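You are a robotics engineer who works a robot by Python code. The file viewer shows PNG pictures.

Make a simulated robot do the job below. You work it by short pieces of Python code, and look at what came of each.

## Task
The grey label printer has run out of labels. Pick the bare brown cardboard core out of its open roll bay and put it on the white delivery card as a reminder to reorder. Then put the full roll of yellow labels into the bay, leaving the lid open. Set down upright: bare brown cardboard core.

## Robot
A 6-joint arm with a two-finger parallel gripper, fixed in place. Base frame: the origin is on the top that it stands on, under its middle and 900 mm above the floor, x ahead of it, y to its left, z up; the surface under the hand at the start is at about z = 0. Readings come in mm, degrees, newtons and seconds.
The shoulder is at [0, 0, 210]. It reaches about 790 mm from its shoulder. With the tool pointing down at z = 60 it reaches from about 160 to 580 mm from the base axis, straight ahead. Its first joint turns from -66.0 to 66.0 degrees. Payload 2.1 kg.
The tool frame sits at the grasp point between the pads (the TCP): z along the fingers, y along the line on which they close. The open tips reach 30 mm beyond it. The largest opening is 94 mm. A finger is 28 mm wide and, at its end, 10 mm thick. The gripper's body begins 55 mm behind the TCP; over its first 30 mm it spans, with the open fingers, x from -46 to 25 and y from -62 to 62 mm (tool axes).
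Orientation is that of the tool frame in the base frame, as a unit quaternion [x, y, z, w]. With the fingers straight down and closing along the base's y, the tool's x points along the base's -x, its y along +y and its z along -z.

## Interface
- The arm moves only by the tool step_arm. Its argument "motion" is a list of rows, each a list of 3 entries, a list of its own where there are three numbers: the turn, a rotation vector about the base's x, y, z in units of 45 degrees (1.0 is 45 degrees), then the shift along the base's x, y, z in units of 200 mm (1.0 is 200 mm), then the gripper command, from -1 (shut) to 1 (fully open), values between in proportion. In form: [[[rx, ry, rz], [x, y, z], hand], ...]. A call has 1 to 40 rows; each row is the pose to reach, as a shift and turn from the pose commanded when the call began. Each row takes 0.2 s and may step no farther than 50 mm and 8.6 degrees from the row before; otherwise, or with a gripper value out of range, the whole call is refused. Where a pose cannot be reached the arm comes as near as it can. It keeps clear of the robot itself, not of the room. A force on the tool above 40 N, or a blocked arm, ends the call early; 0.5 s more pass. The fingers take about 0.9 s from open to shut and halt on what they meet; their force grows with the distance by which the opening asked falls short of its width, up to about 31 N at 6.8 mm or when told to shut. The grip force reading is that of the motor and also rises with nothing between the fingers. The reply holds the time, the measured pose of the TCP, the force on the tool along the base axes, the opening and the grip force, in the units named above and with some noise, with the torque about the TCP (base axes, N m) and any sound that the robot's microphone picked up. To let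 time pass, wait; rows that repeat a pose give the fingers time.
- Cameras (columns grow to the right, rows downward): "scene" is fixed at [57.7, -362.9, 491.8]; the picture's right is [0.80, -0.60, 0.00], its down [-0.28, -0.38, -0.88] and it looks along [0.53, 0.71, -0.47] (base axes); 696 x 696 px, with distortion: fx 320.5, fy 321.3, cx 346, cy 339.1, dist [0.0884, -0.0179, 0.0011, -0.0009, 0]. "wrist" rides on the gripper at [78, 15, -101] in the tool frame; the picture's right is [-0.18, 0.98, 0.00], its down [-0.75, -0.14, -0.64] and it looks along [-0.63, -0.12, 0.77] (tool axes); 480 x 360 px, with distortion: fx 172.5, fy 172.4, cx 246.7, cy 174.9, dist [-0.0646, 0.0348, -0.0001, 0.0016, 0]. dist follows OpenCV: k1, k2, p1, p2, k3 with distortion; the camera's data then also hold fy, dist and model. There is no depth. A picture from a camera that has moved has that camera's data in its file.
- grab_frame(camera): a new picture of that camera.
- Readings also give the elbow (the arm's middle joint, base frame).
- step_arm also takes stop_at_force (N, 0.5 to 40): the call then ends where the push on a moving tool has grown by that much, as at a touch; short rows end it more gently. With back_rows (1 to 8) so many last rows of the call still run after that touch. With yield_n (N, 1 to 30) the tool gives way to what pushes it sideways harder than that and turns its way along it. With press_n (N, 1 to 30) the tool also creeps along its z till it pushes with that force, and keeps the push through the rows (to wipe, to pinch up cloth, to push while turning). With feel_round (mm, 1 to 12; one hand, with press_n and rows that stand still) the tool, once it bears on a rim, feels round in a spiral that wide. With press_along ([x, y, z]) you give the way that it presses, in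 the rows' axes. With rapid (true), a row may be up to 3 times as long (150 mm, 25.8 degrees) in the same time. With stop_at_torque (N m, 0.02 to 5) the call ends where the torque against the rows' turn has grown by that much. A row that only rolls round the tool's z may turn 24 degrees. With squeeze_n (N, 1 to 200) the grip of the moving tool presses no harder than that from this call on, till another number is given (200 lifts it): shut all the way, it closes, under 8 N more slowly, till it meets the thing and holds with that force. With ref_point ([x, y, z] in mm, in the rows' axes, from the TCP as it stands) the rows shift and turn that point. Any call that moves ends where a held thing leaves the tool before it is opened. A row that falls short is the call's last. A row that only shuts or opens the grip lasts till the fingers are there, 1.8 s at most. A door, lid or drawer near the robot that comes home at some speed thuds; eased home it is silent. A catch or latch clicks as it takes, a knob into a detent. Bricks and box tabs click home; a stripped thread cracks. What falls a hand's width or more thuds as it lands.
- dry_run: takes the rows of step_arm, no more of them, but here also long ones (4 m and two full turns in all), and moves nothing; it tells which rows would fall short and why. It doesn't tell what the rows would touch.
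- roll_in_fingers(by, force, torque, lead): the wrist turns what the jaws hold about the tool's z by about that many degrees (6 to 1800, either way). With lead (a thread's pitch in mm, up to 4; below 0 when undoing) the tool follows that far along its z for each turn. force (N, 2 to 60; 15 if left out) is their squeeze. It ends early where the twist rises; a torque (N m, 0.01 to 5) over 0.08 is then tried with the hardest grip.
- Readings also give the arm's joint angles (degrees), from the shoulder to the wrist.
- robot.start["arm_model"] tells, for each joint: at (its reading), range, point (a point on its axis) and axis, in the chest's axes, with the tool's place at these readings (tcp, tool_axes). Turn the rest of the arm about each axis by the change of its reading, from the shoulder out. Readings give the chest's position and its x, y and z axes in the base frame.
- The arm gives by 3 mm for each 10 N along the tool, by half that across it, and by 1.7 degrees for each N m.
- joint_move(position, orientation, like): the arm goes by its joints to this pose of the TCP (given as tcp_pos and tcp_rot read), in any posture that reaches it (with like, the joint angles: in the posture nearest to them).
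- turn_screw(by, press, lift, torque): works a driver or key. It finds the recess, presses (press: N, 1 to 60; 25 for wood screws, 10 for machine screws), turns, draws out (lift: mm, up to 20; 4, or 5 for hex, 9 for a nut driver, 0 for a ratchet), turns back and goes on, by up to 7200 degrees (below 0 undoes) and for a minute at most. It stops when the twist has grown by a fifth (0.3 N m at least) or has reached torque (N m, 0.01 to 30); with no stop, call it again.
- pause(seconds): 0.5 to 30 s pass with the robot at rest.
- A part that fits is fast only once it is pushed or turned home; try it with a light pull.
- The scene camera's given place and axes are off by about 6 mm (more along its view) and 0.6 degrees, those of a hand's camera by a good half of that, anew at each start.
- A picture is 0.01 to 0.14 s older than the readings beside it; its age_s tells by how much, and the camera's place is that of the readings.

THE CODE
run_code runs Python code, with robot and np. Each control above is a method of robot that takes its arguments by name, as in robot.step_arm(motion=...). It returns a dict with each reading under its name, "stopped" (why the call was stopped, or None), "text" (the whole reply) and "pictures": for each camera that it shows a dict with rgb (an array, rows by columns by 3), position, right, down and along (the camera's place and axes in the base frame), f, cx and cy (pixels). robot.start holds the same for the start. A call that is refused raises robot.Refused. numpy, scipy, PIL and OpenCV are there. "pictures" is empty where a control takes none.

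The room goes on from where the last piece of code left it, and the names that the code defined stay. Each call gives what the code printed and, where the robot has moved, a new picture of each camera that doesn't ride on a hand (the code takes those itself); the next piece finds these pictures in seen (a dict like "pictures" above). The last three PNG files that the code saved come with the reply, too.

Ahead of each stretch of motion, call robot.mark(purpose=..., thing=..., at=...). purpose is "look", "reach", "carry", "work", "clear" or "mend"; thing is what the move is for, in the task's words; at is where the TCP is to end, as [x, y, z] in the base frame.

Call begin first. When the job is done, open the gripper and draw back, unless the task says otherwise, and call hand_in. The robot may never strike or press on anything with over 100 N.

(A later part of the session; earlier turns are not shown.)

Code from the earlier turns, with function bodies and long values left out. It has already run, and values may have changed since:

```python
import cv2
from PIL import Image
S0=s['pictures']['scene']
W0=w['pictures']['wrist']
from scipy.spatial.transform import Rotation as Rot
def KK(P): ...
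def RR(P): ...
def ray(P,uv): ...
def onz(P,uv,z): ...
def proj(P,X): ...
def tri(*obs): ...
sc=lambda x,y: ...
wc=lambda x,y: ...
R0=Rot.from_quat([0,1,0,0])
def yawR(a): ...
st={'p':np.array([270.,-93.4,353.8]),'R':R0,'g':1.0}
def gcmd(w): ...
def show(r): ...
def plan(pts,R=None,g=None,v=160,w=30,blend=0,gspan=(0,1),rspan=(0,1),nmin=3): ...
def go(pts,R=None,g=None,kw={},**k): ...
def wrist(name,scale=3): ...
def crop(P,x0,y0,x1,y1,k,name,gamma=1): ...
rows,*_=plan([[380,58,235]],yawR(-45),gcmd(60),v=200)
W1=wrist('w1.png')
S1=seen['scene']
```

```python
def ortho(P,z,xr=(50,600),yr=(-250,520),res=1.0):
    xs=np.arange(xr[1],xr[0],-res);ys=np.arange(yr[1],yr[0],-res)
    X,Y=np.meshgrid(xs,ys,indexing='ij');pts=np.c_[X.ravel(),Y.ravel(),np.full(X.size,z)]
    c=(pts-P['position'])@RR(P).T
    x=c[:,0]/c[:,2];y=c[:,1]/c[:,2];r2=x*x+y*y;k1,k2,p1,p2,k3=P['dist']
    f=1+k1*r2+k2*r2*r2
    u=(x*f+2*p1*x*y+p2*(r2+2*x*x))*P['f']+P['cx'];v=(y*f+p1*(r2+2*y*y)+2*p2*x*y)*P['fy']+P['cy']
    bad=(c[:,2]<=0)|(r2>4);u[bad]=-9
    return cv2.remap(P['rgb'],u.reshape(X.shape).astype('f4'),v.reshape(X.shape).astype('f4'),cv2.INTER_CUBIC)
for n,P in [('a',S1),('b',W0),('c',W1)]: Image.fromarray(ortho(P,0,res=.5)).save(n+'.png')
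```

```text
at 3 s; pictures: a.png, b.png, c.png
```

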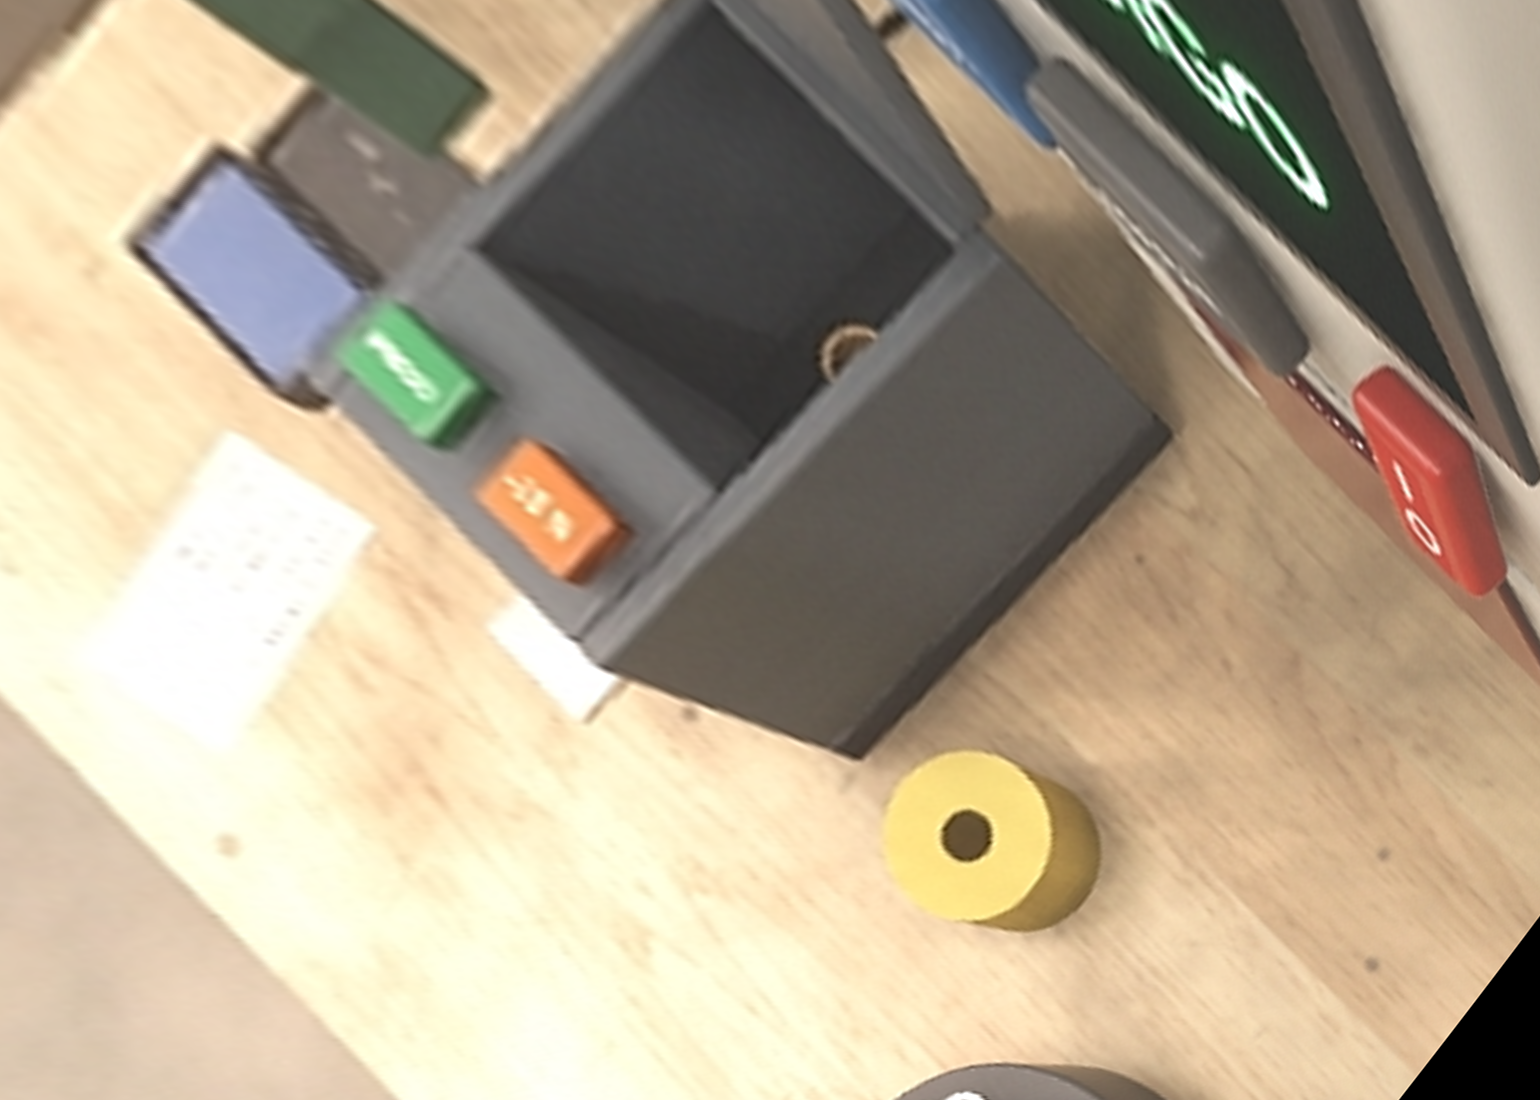

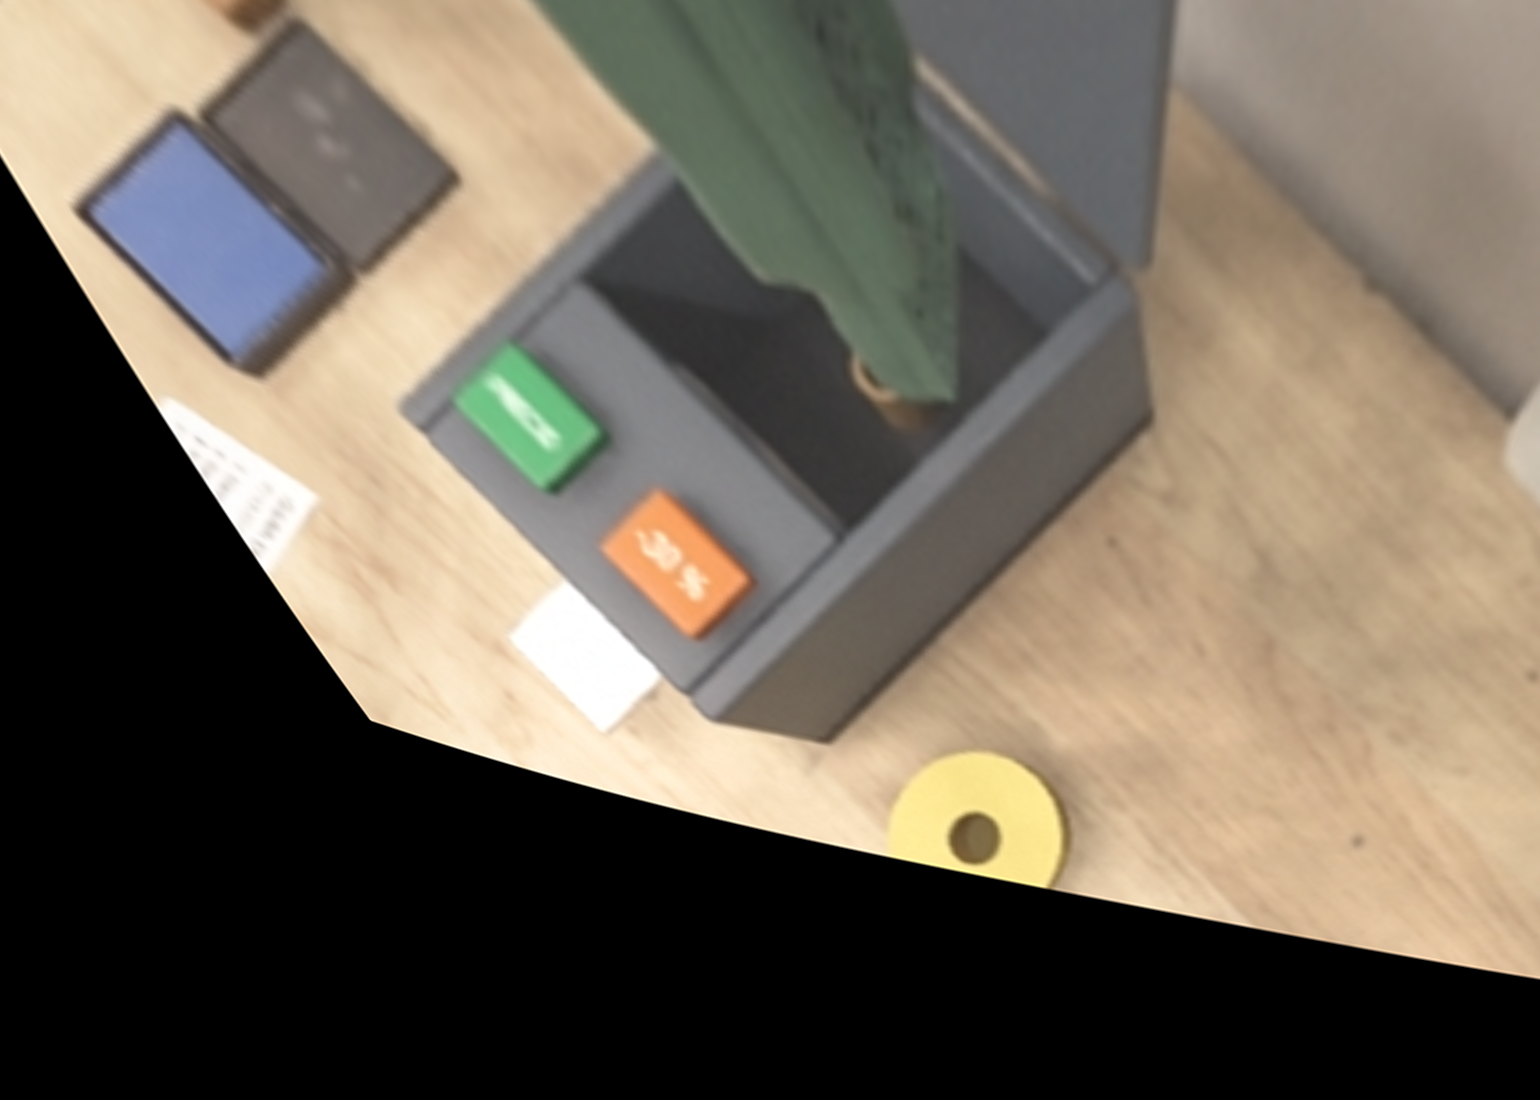

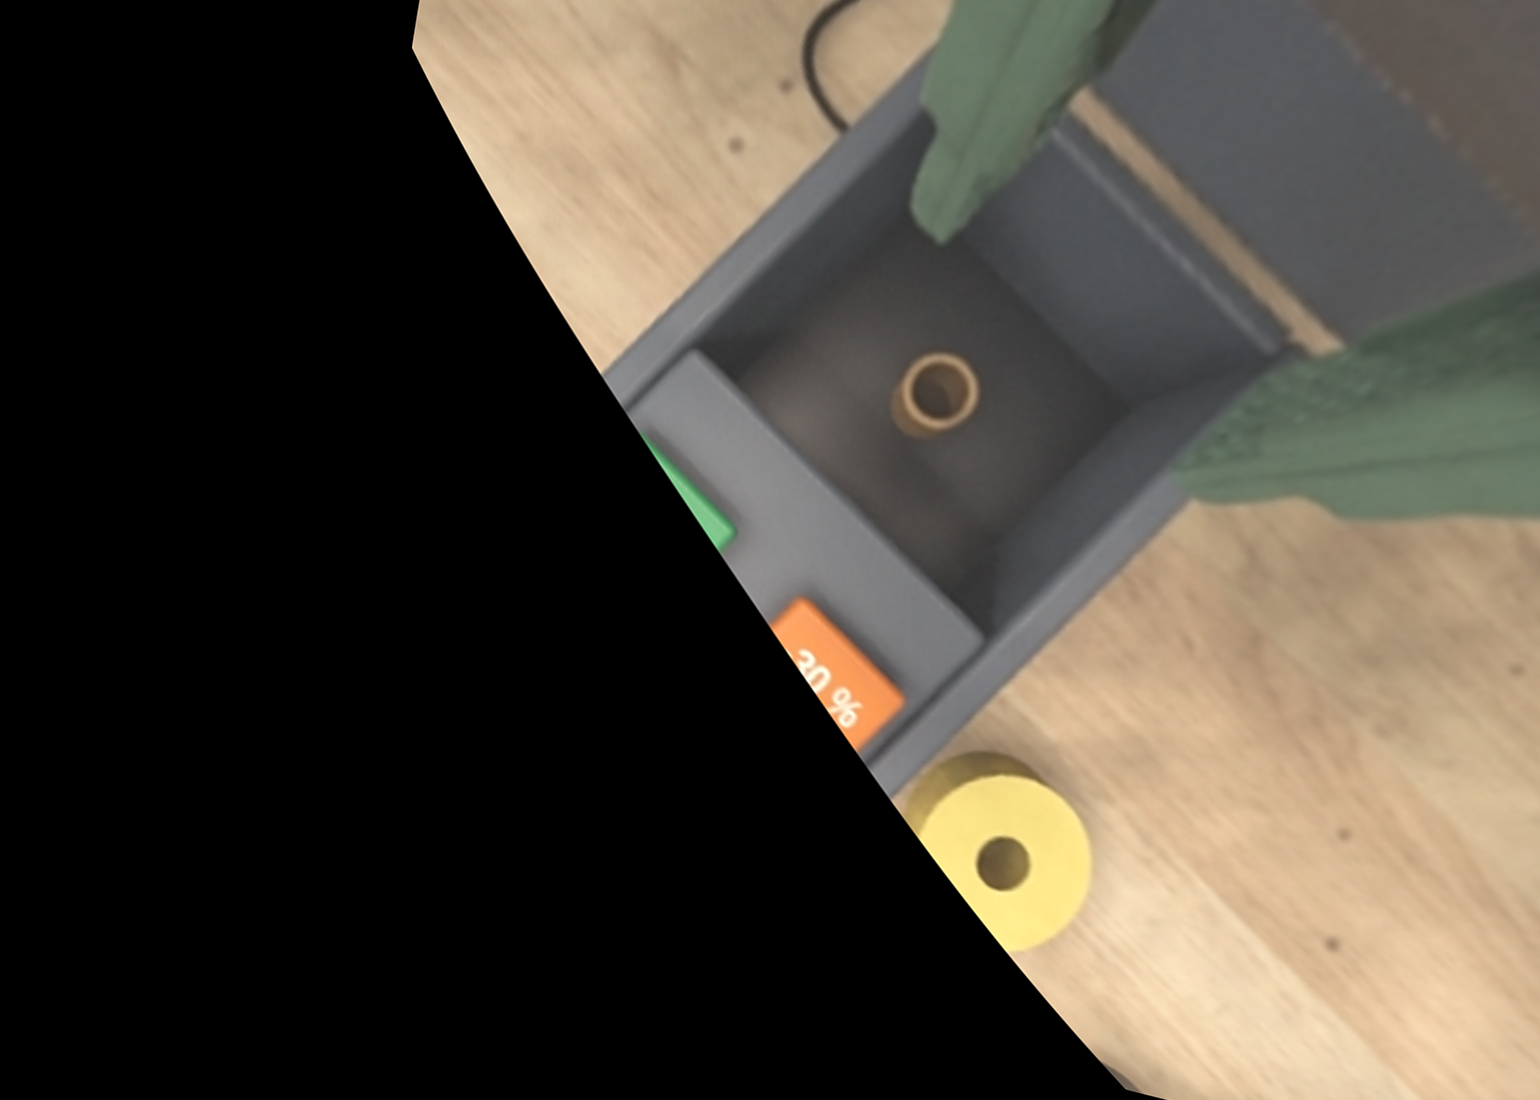

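```python
from scipy.optimize import least_squares
def cc(x0,y0,k): return lambda x,y:(x0+(x+.5)/k-.5,y0+(y+.5)/k-.5)
a_,b_,c_=cc(160,0,7),cc(260,0,7),cc(250,280,7)
def oo(P,x,y): return tuple(proj(P,[600-y*.5,520-x*.5,0])[0])
cams={'S':S1,'W0':W0,'W1':W1}
pts={
'rollhole':{'W0':oo(W0,974.5,838),'W1':oo(W1,1003,863.5),'S':oo(S1,966.5,835.5)},
'bayFN':{'W1':a_(203,502),'W0':b_(492,620),'S':c_(447,868)},
'bayFF':{'W1':a_(1078,305),'W0':b_(785,897),'S':c_(545,592)},
'or1':{'W1':a_(145,240),'W0':b_(634,527),'S':c_(332,812)},
'or2':{'W1':a_(467,152),'W0':b_(742,648),'S':c_(378,706)},
'gr1':{'W1':a_(683,92),'W0':b_(805,712),'S':c_(407,655)},
'bayBN':{'W1':a_(428,1160),'W0':b_(148,997),'S':c_(957,912)},
'core':{'W1':oo(W1,940,391),'S':oo(S1,852,357),'W0':oo(W0,886,367)},
'T_k1':{'S':oo(S1,1384,855),'W0':oo(W0,1358,841),'W1':oo(W1,1344,834)},
'T_k2':{'S':oo(S1,1372,965),'W1':oo(W1,1332,944)},
'T_k3':{'S':oo(S1,1140,559),'W0':oo(W0,1113,542)},
'T_k4':{'W0':oo(W0,1531,676),'W1':oo(W1,1517,669)},
'T_pf':{'S':oo(S1,858,760),'W0':oo(W0,829,743)},
'T_pb':{'S':oo(S1,1174,433),'W0':oo(W0,1153,417)},
'T_card':{'S':oo(S1,377,527),'W0':oo(W0,319,497)},
'pad':{'S':oo(S1,128,243),'W0':oo(W0,75,208)},
'strip1':{'S':oo(S1,584,720),'W0':oo(W0,606,731)},
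'strip2':{'S':oo(S1,490,630),'W0':oo(W0,509,637)},
}
tools={'0':(np.array([270.,-93.4,353.8]),R0),'1':(np.array([381.,58.5,235.]),Rot.from_quat([0.382,0.924,-0.001,0]))}
fing=[('S','1',(0,-40.5,30),c_(659,540)),('S','0',(0,-57,30),sc(917,362)),('S','0',(0,47,30),sc(635,204)),
('W0','0',(14,-47,30),wc(570,420)),('W0','0',(-14,-47,30),wc(602,494)),('W0','0',(14,47,30),wc(918,357)),('W0','0',(-14,47,30),wc(915,425)),
('W1','1',(14,-30.5,30),wc(624,409)),('W1','1',(-14,-30.5,30),wc(653,485)),('W1','1',(14,30.5,30),wc(853,369)),('W1','1',(-14,30.5,30),wc(858,445))]
for c,t,q,uv in fing: print(c,q,proj(cams[c],tools[t][0]+tools[t][1].apply(q))[0],np.array(uv))
def corr(P,e):
    Q=dict(P);R=RR(P);Q['position']=np.array(P['position'])+R.T@e[:3]
    R2=Rot.from_rotvec(e[3:],degrees=True).as_matrix()@R
    Q['right'],Q['down'],Q['along']=R2;return Q
def ba(zs=2.,fs=1.5):
    names=list(pts)
    X0=np.array([tri(*[(cams[c],uv) for c,uv in pts[n].items()])[0] for n in names])
    def res(v):
        es,ew,zt=v[:6],v[6:12],v[12];X=v[13:].reshape(-1,3)
        C={c:corr(P,es if c=='S' else ew) for c,P in cams.items()}
        r=list(es/[4,4,7,.4,.4,.4])+list(ew/[2.2,2.2,4,.25,.25,.25])+[zt/zs]
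        for n,x in zip(names,X):
            for c,uv in pts[n].items(): r+=list((proj(C[c],x)[0]-uv)/.5)
            if n.startswith('T_'): r.append((x[2]-zt)/.5)
        for c,t,q,uv in fing: r+=list((proj(C[c],tools[t][0]+tools[t][1].apply(q))[0]-uv)/(fs*(.6 if c=='S' else 1)))
        return np.array(r)
    o=least_squares(res,np.r_[np.zeros(13),X0.ravel()],loss='soft_l1')
    v=o.x;print('cost',o.cost,'es',np.round(v[:6],2).tolist(),'ew',np.round(v[6:12],2).tolist(),'zt',v[12])
    return v[:6],v[6:12],dict(zip(names,v[13:].reshape(-1,3)))
for zs in (20,2):
    es,ew,XX=ba(zs)
    for n in XX: print(n,XX[n])
```

```text
S (0, -40.5, 30) [346.3 351.2] [343.7 356.7]
S (0, -57, 30) [386.  346.6] [383. 352.]
S (0, 47, 30) [330.7 314.9] [326.6 320.4]
W0 (14, -47, 30) [192.  142.8] [189.7 139.7]
W0 (-14, -47, 30) [203. 168.] [200.3 164.3]
W0 (14, 47, 30) [303.2 123.6] [305.7 118.7]
W0 (-14, 47, 30) [302.6 152.7] [304.7 141.3]
W1 (14, -30.5, 30) [208.3 141.8] [207.7 136. ]
W1 (-14, -30.5, 30) [217.9 167.6] [217.3 161.3]
W1 (14, 30.5, 30) [280.9 129.1] [284.  122.7]
W1 (-14, 30.5, 30) [282.9 157.5] [285.7 148. ]
cost 24.609982122282123 es [2.97, -1.3, 5.2, -0.81, -0.25, -0.28] ew [-0.31, 3.53, 4.23, 0.04, 0.01, 0.01] zt -4.912628807735578
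rollhole [186.8  23.5  30.1]
bayFN [302.3  55.1 110.9]
bayFF [399.6 152.5 112. ]
or1 [284.5  83.5 120.1]
or2 [317.6 116.4 122. ]
gr1 [338.  137.2 120.8]
bayBN [397.4 -41.1 112. ]
core [396.5  57.   52.7]
T_k1 [ 184.2 -161.2   -5. ]
T_k2 [ 128.2 -154.9   -5. ]
T_k3 [336.1 -37.2  -4.9]
T_k4 [ 267.8 -248.2   -4.9]
T_pf [234.7 106.5  -4.8]
T_pb [399.7 -55.6  -4.8]
T_card [358.3 362.4  -5. ]
pad [497.8 473.6   5.1]
strip1 [235.2 181.4  51.2]
strip2 [276.6 223.7  52. ]
cost 25.846091450374637 es [3.24, -0.87, 6.45, -0.88, -0.21, -0.23] ew [-0.28, 3.62, 3.83, 0.12, -0.0, 0.07] zt -3.2105117284902294
rollhole [187.2  23.2  31. ]
bayFN [302.5  55.  111.5]
bayFF [399.5 152.4 112.7]
or1 [284.6  83.3 120.6]
or2 [317.6 116.2 122.5]
gr1 [338.  137.1 121.4]
bayBN [397.5 -41.1 112.7]
core [396.5  56.9  53.6]
T_k1 [ 184.8 -161.2   -3.4]
T_k2 [ 129.  -154.9   -3.3]
T_k3 [336.  -37.5  -3.2]
T_k4 [ 268.3 -248.    -3.2]
T_pf [234.8 105.7  -3.1]
T_pb [399.5 -55.6  -3.1]
T_card [357.9 360.8  -3.3]
pad [496.5 471.4   7.2]
strip1 [235.3 180.6  52.3]
strip2 [276.5 222.9  53.1]
at 3 s; pictures: none, as the robot has not moved
```

```python
robot.mark(purpose='reach',thing='bare brown cardboard core',at=[396,57,125])
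r=go([[395,57,180],[396,57,125]],v=140,blend=40)
W2=wrist('w2.png'); r2=r
S2=robot.grab_frame(camera='scene')['pictures']['scene']
crop(S2,250,280,440,470,7,'c.png',0.8)
Image.fromarray(ortho(corr(W2,ew),53,xr=(300,500),yr=(-45,155),res=.2)).save('a.png')
```

```text
time: 4.4
tcp_pos: [396.2, 56.2, 125.4]
tcp_rot: [0.382, 0.924, -0.001, 0.002]
ft_force: [1.1, 0.6, -0.1]
wrist_torque: [0.01, 0.0, -0.02]
grip_width: 61.0
gripper_force: 0.1
joint angles: [-8.1, 19.5, 0.0, 120.0, -0.1, 89.9, 53.0]
elbow: [84.7, 11.9, 449.6]
joints allow a turn about the tool's z of: [120.0, -220.0]
chest position: [-0.3, -0.7, 209.6]
chest axes: [[1.0, 0.0, 0.0], [0.0, 1.0, 0.0], [0.0, 0.0, 1.0]]
at 5 s; pictures: scene, w2.png, c.png, a.png
```

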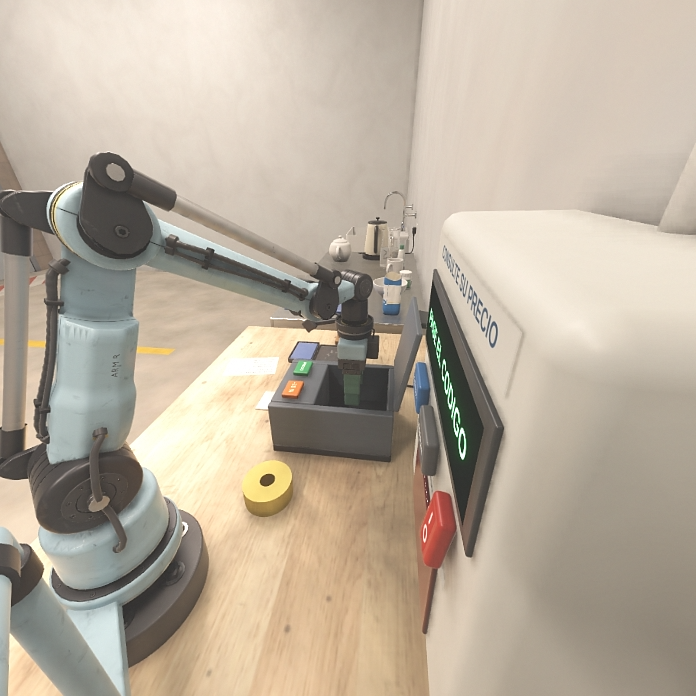

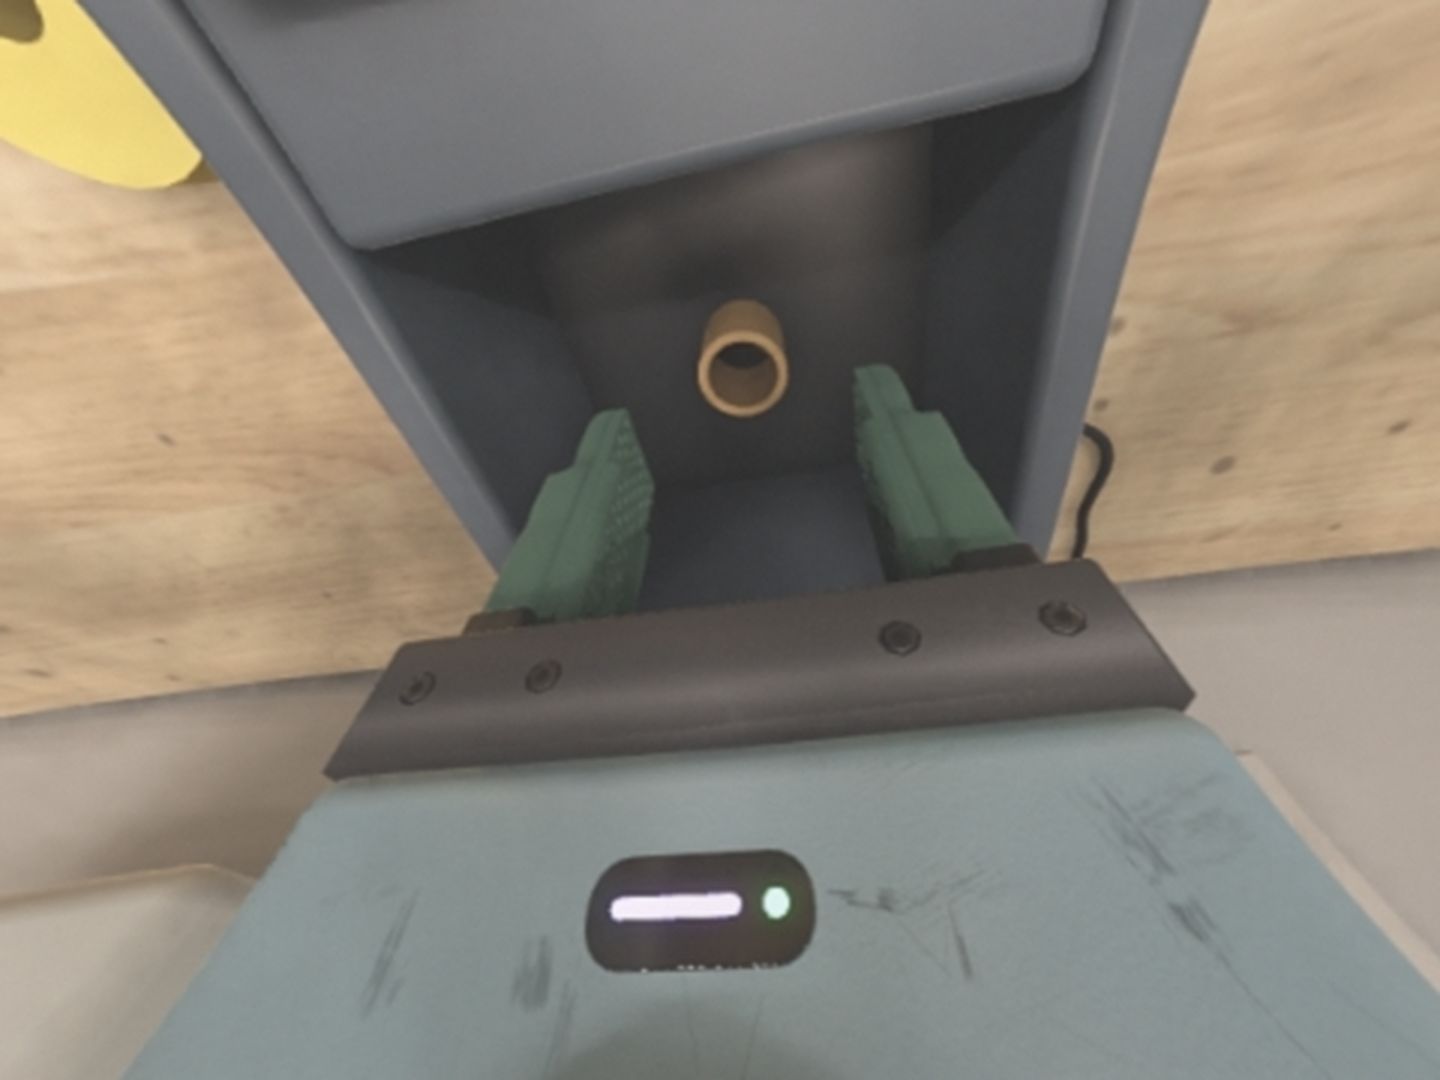

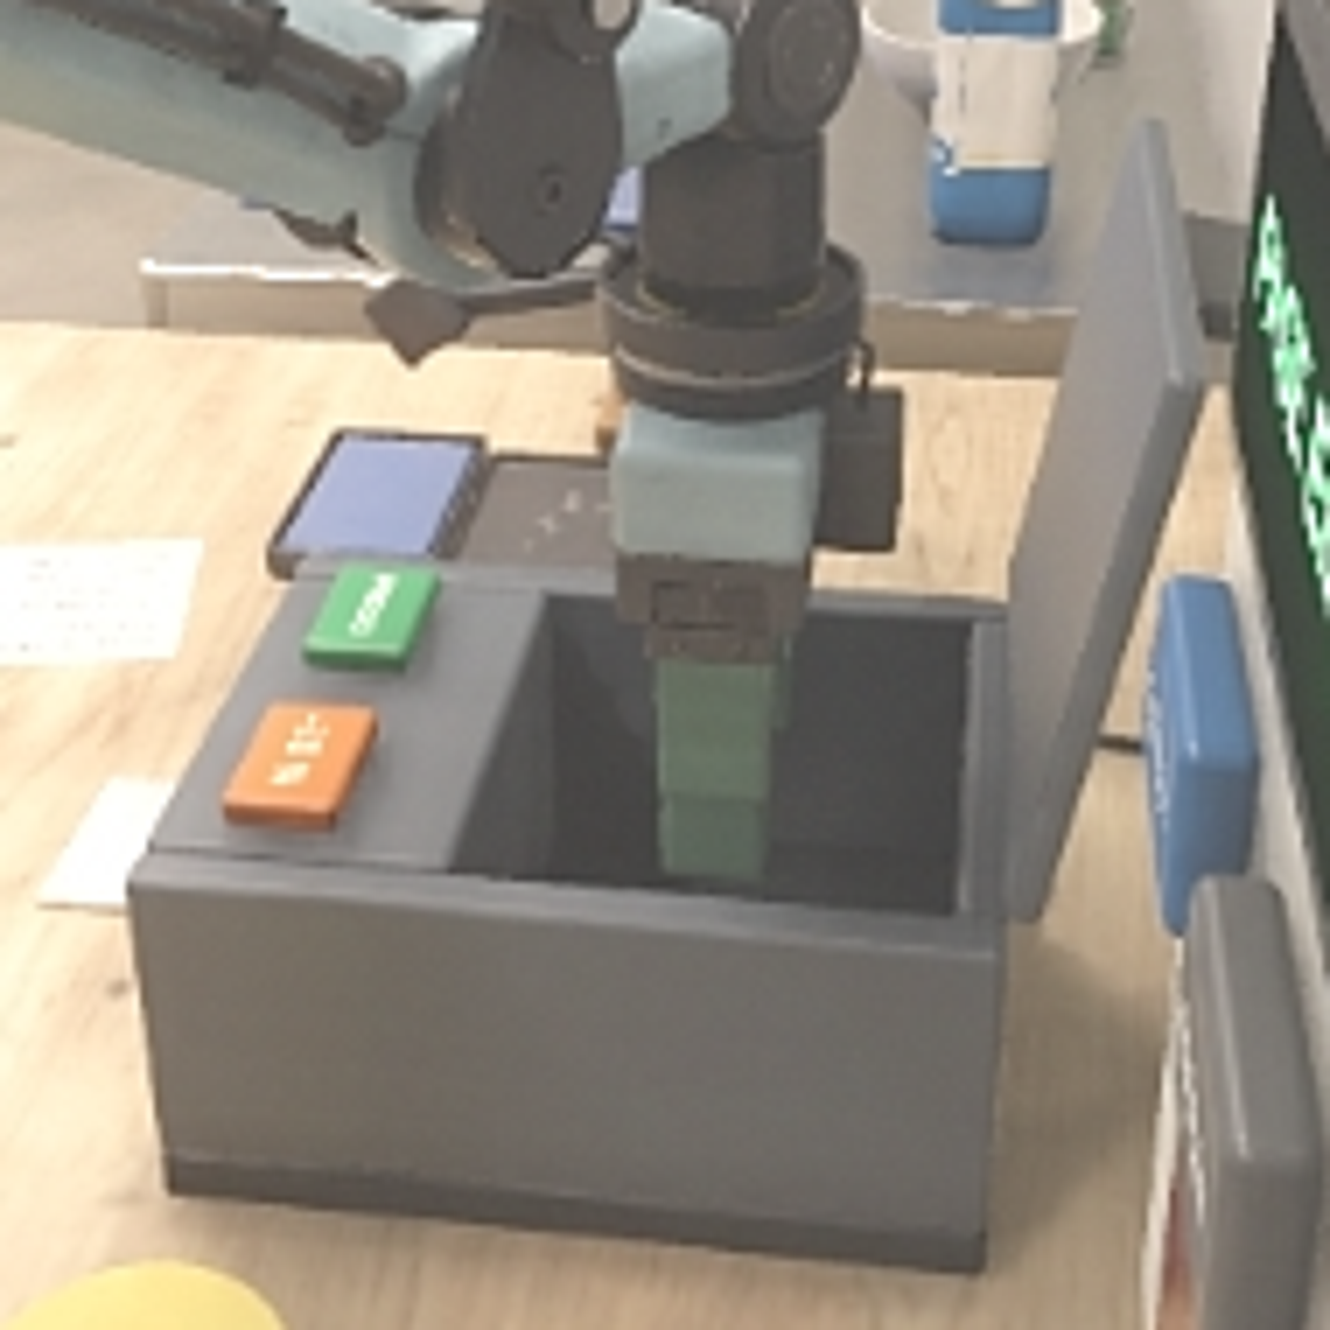

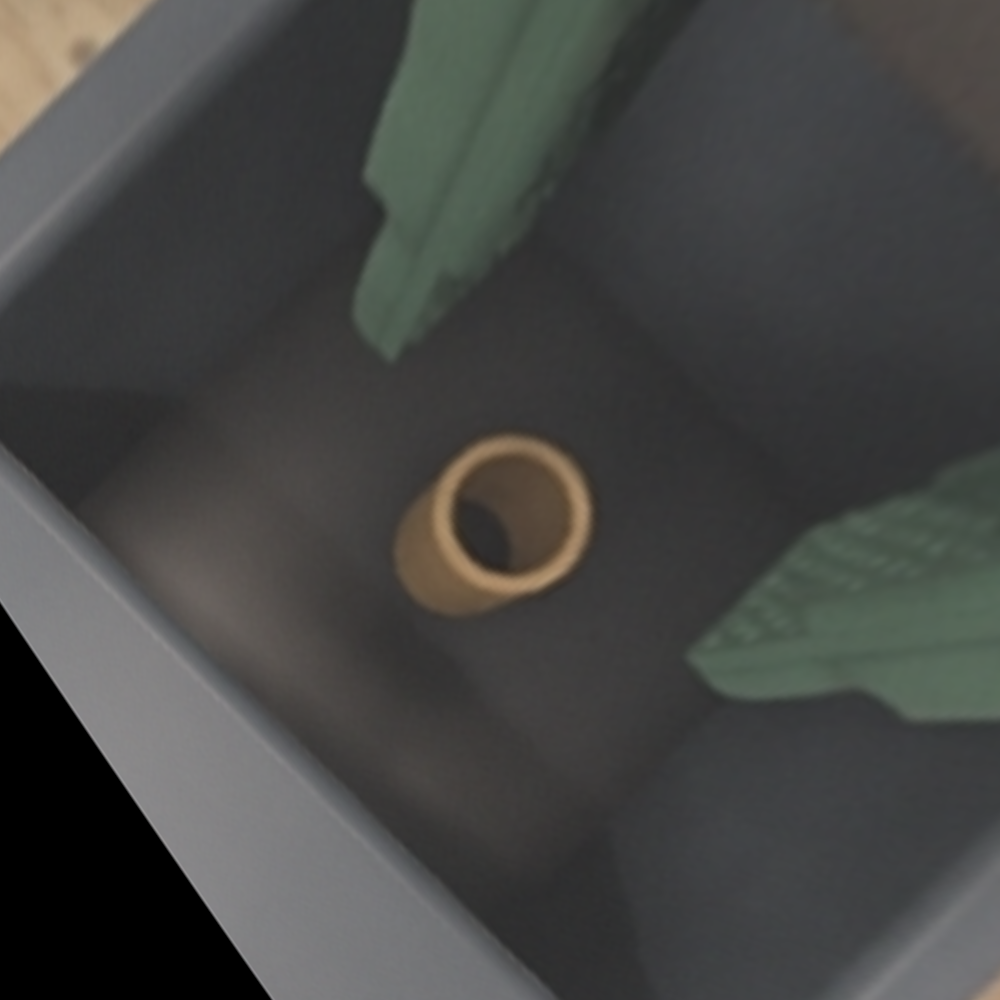

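```python
cams['W2']=W2
C2=corr(W2,ew)
pts['core']['W2']=tuple(proj(C2,[397.4,52.4,53])[0]); pts['core'].pop('W0')
pts['bayFN']['W2']=wc(357,252); pts['bayFF']['W2']=wc(1090,78)
pts['T_k5']={'W1':wc(1026,282),'W2':wc(1116,326)}
pts['T_k6']={'W1':wc(1022,342),'W2':wc(1101,404)}
pts['T_k7']={'W1':wc(1119,391),'W2':wc(1222,465)}
pts['T_k8']={'W1':wc(1233,361),'W2':wc(1399,427)}
pts['T_k4']['W2']=wc(166,439)
tools['2']=(np.array(r2['tcp_pos']),Rot.from_quat(r2['tcp_rot']))
fing.append(('S','2',(0,-40.5,30),c_(712,876)))
for fs in (50,1.5):
    es,ew,XX=ba(3,fs)
    for n in ['rollhole','bayFN','bayFF','bayBN','or1','core','T_card']: print(n,XX[n])
CS=corr(S0,es)
# camera lowest corner in start picture
o,d=ray(CS,(260,225)); 
for y in (-95,-80,-65): print('cam corner',o+d*(y-o[1])/d[1]-tools['0'][0])
print('core base',[ (z,onz(C2,proj(C2,[500-551*.2,155-460*.2,53])[0],z)) for z in (10,15,20,25)])
for uv in [(377,527),(230,430),(75,660),(220,750)]: print('card',onz(CS,oo(S1,*uv),-2))
```

```text
cost 234.05165746963337 es [3.03, -2.85, 10.32, -0.84, -0.22, 0.07] ew [3.42, -0.05, 1.61, 1.0, 0.17, 0.32] zt 0.09473736911885249
rollhole [189.7  23.9  31.9]
bayFN [304.   56.5 112.4]
bayFF [400.6 154.  112.5]
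bayBN [399.5 -39.2 114.2]
or1 [286.3  85.5 120.4]
core [398.2  56.9  56.4]
T_card [358.1 356.8   0. ]
cost 250.0414529956428 es [3.96, -0.51, 9.64, -0.92, -0.13, 0.3] ew [0.37, 1.48, 3.44, 0.8, -0.04, 0.56] zt 0.23119647475070804
rollhole [189.   20.6  32.5]
bayFN [303.2  53.4 112.6]
bayFF [398.7 150.7 112.9]
bayBN [398.6 -41.2 114.3]
or1 [285.1  82.2 120.6]
core [396.8  54.5  57. ]
T_card [355.8 353.9   0.2]
cam corner [-93.6  -1.6  94.9]
cam corner [-87.4  13.4  92.7]
cam corner [-81.1  28.4  90.5]
core base [(10, array([398.8,  49.9,  10. ])), (15, array([397.8,  51.4,  15. ])), (20, array([396.7,  52.9,  20. ])), (25, array([395.7,  54.4,  25. ]))]
card [356.5 353.2  -2. ]
card [406.8 430.3  -2. ]
card [288.9 507.7  -2. ]
card [242.7 431.6  -2. ]
at 5 s; pictures: none, as the robot has not moved
```

```python
def resid():
    for n in pts:
        print(n,{c:np.round(proj(corr(cams[c],es if c=='S' else ew),XX[n])[0]-uv,1).tolist() for c,uv in pts[n].items()})
pts['T_k4'].pop('W2')
for fs in (50,1.5):
    es,ew,XX=ba(3,fs)
    for n in ['rollhole','bayFN','bayFF','bayBN','or1','core','T_card']: print(n,XX[n])
resid()
```

```text
cost 24.455128770280936 es [2.79, -2.65, 10.5, -0.87, -0.23, 0.08] ew [3.24, -0.13, 1.47, 1.02, 0.15, 0.29] zt 0.21234879792427427
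rollhole [189.7  24.1  32. ]
bayFN [303.9  56.6 112.5]
bayFF [400.4 154.  112.7]
bayBN [399.4 -39.2 114.4]
or1 [286.3  85.5 120.5]
core [398.1  57.   56.6]
T_card [358.3 357.2   0.2]
cost 40.452869946478614 es [3.94, -0.38, 9.95, -0.94, -0.13, 0.31] ew [0.3, 1.36, 3.44, 0.83, -0.05, 0.53] zt 0.29730291086934557
rollhole [189.2  20.7  32.5]
bayFN [303.3  53.5 112.7]
bayFF [398.6 150.6 113.1]
bayBN [398.6 -41.1 114.4]
or1 [285.2  82.3 120.7]
core [396.7  54.5  57.1]
T_card [356.1 354.1   0.3]
rollhole {'W0': [0.2, -0.6], 'W1': [0.2, 0.3], 'S': [-0.1, -0.1]}
bayFN {'W1': [-0.3, 0.7], 'W0': [-0.0, 0.0], 'S': [0.4, -0.2], 'W2': [0.1, -0.4]}
bayFF {'W1': [-1.1, 0.6], 'W0': [-0.8, -0.1], 'S': [0.2, 0.2], 'W2': [0.3, -0.2]}
or1 {'W1': [-0.1, -0.2], 'W0': [-0.0, 0.5], 'S': [0.1, 0.2]}
or2 {'W1': [0.0, 0.1], 'W0': [0.3, -0.1], 'S': [-0.1, 0.2]}
gr1 {'W1': [0.1, 0.1], 'W0': [-0.1, -0.1], 'S': [-0.8, -0.1]}
bayBN {'W1': [-0.1, 0.0], 'W0': [0.4, -0.9], 'S': [1.3, -0.1]}
core {'W1': [-0.6, 1.3], 'S': [-0.2, -0.0], 'W2': [0.3, -0.3]}
T_k1 {'S': [0.1, -0.2], 'W0': [-0.2, -0.9], 'W1': [0.1, 0.3]}
T_k2 {'S': [-0.2, -0.1], 'W1': [0.0, 0.3]}
T_k3 {'S': [0.2, 0.0], 'W0': [0.1, -0.2]}
T_k4 {'W0': [-0.2, -0.3], 'W1': [0.5, -0.1]}
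T_pf {'S': [0.3, 0.4], 'W0': [0.4, -0.0]}
T_pb {'S': [0.3, 0.3], 'W0': [0.9, -0.1]}
T_card {'S': [-0.4, -0.7], 'W0': [-0.2, -0.0]}
pad {'S': [-0.2, 0.0], 'W0': [-0.0, 0.1]}
strip1 {'S': [-0.0, -0.0], 'W0': [-0.0, 0.0]}
strip2 {'S': [0.1, 0.0], 'W0': [0.0, -0.0]}
T_k5 {'W1': [-0.1, 0.2], 'W2': [0.1, -0.1]}
T_k6 {'W1': [-0.1, 0.2], 'W2': [0.1, -0.1]}
T_k7 {'W1': [-0.4, 0.4], 'W2': [0.2, -0.2]}
T_k8 {'W1': [-0.1, 0.4], 'W2': [0.0, -0.3]}
at 5 s; pictures: none, as the robot has not moved
```

```python
robot.mark(purpose='reach',thing='bare brown cardboard core',at=[397,55.3,61])
r=go([[397,55.3,61]],g=gcmd(50),v=80)
W3=wrist('w3.png'); r3=r
if not r['stopped']:
    r=robot.step_arm(motion=[[[0,0,0],[0,0,0],-1]],squeeze_n=10); st['g']=-1; print(r['text'])
    W4=wrist('w4.png'); r4=r
```

```text
time: 6.7
tcp_pos: [396.0, 56.4, 61.4]
tcp_rot: [0.382, 0.924, -0.001, 0.003]
ft_force: [-0.9, 0.0, -0.6]
wrist_torque: [0.0, 0.05, 0.03]
grip_width: 50.9
gripper_force: 0.1
joint angles: [-8.1, 28.4, 0.0, 133.6, -0.1, 89.9, 53.1]
elbow: [117.6, 19.6, 431.0]
joints allow a turn about the tool's z of: [120.0, -220.0]
chest position: [-0.3, -0.7, 209.6]
chest axes: [[1.0, 0.0, 0.0], [0.0, 1.0, 0.0], [0.0, 0.0, 1.0]]
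time: 10.3
tcp_pos: [396.0, 56.4, 61.4]
tcp_rot: [0.382, 0.924, -0.001, 0.003]
ft_force: [0.0, 0.0, 0.4]
mean force: [0.11, 0.06, 0.0]
wrist_torque: [0.0, 0.01, 0.05]
grip_width: 0.1
gripper_force: 0.0
joint angles: [-8.1, 28.4, 0.0, 133.7, -0.1, 89.9, 53.1]
elbow: [117.6, 19.6, 431.0]
joints allow a turn about the tool's z of: [120.0, -220.0]
chest position: [-0.3, -0.7, 209.6]
chest axes: [[1.0, 0.0, 0.0], [0.0, 1.0, 0.0], [0.0, 0.0, 1.0]]
at 10 s; pictures: scene, w3.png, w4.png
```

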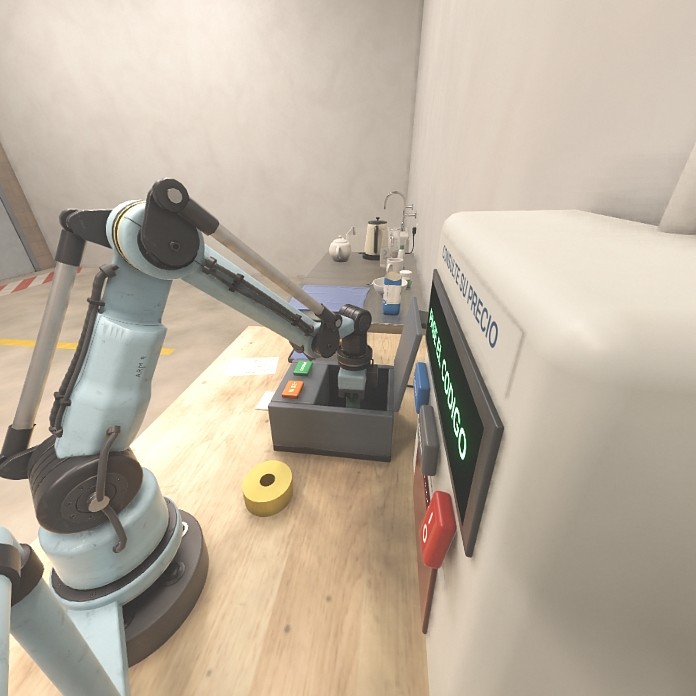

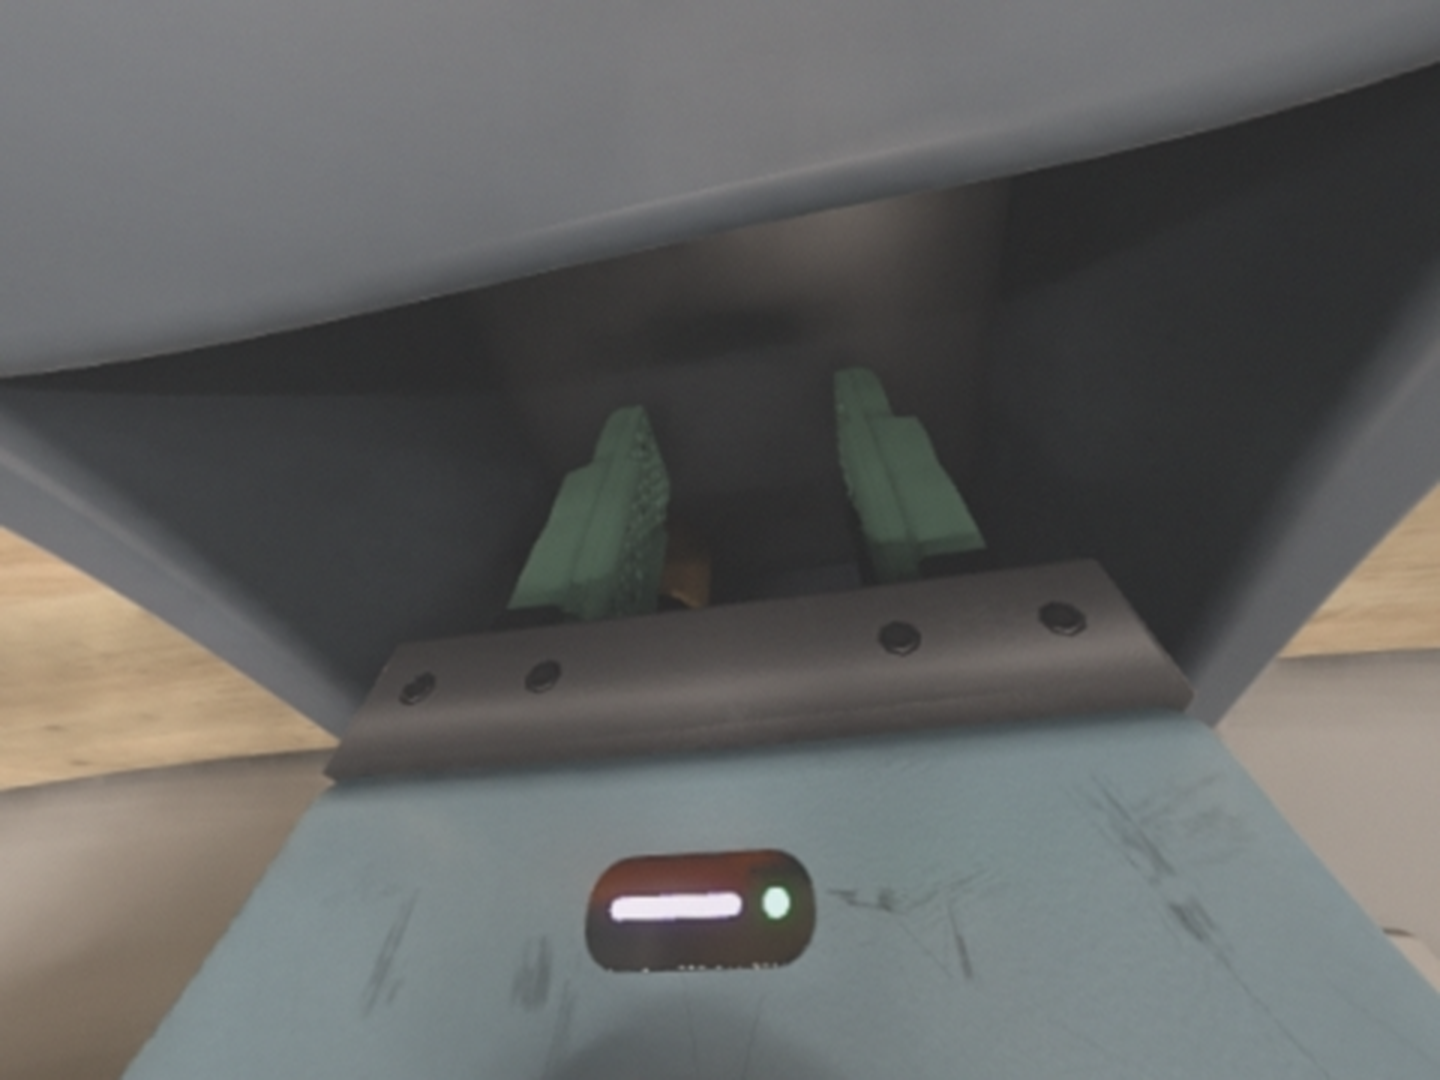

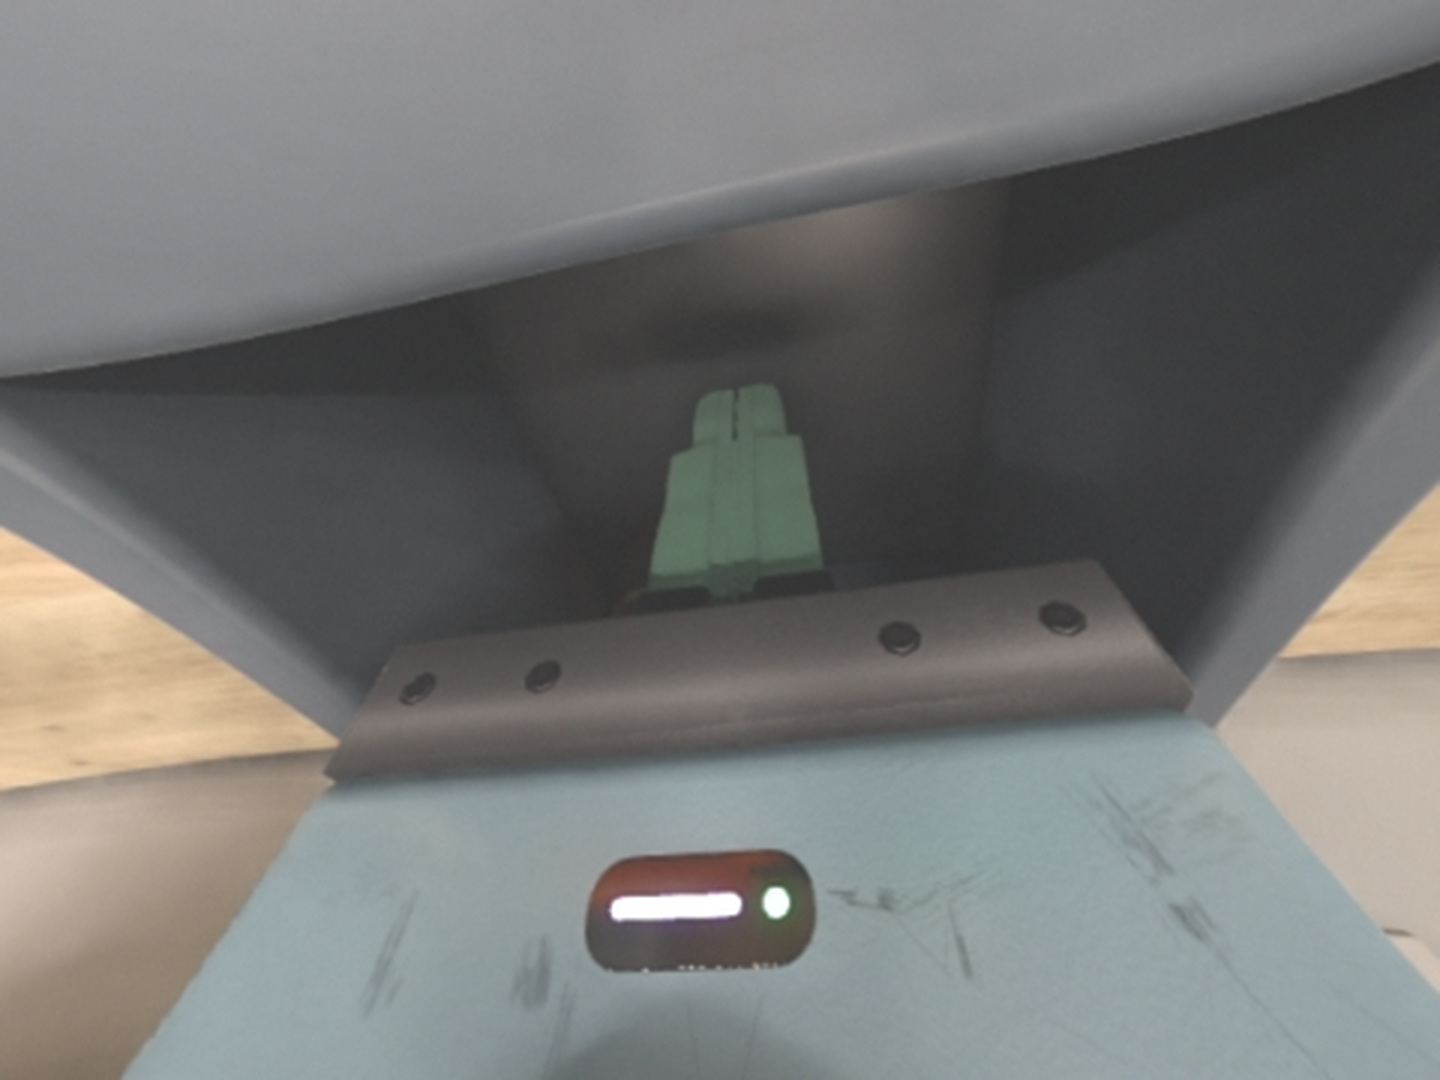

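```python
W5=robot.grab_frame(camera='wrist')['pictures']['wrist']
crop(W3,180,150,280,220,14,'a.png',0.55)
crop(W5,180,150,280,220,14,'b.png',0.55)
C3=corr(W3,ew)
B0=np.array([398.8,55.5,0]);U=np.array([-.7071,.7071,0]);V=np.array([.7071,.7071,0])
def uvz(p): return np.array([(p-B0)@U,(p-B0)@V,p[2]])
def xyz(u,v,z): return B0+u*U+v*V+[0,0,z]
for uv,z in [((668,594),56),((700,606),56),((620,608),56),((670,528),21),((710,560),21)]:
    p=onz(C3,wc(*uv),z);print(p,uvz(p))
for n in ['bayFN','bayFF','bayBN']: print(n,uvz(XX[n]))
S3=seen['scene'];crop(S3,300,330,420,450,11,'c.png',0.7)
```

```text
[401.    7.4  56. ] [-35.6 -32.5  56. ]
[411.9   8.3  56. ] [-42.6 -24.1  56. ]
[391.9  -7.1  56. ] [-39.4 -49.1  56. ]
[400.4   2.1  21. ] [-38.9 -36.6  21. ]
[420.8  -3.2  21. ] [-57.1 -25.9  21. ]
bayFN [ 66.1 -69.  112.7]
bayFF [ 67.4  67.1 113.1]
bayBN [-68.1 -68.5 114.4]
at 10 s; pictures: a.png, b.png, c.png
```

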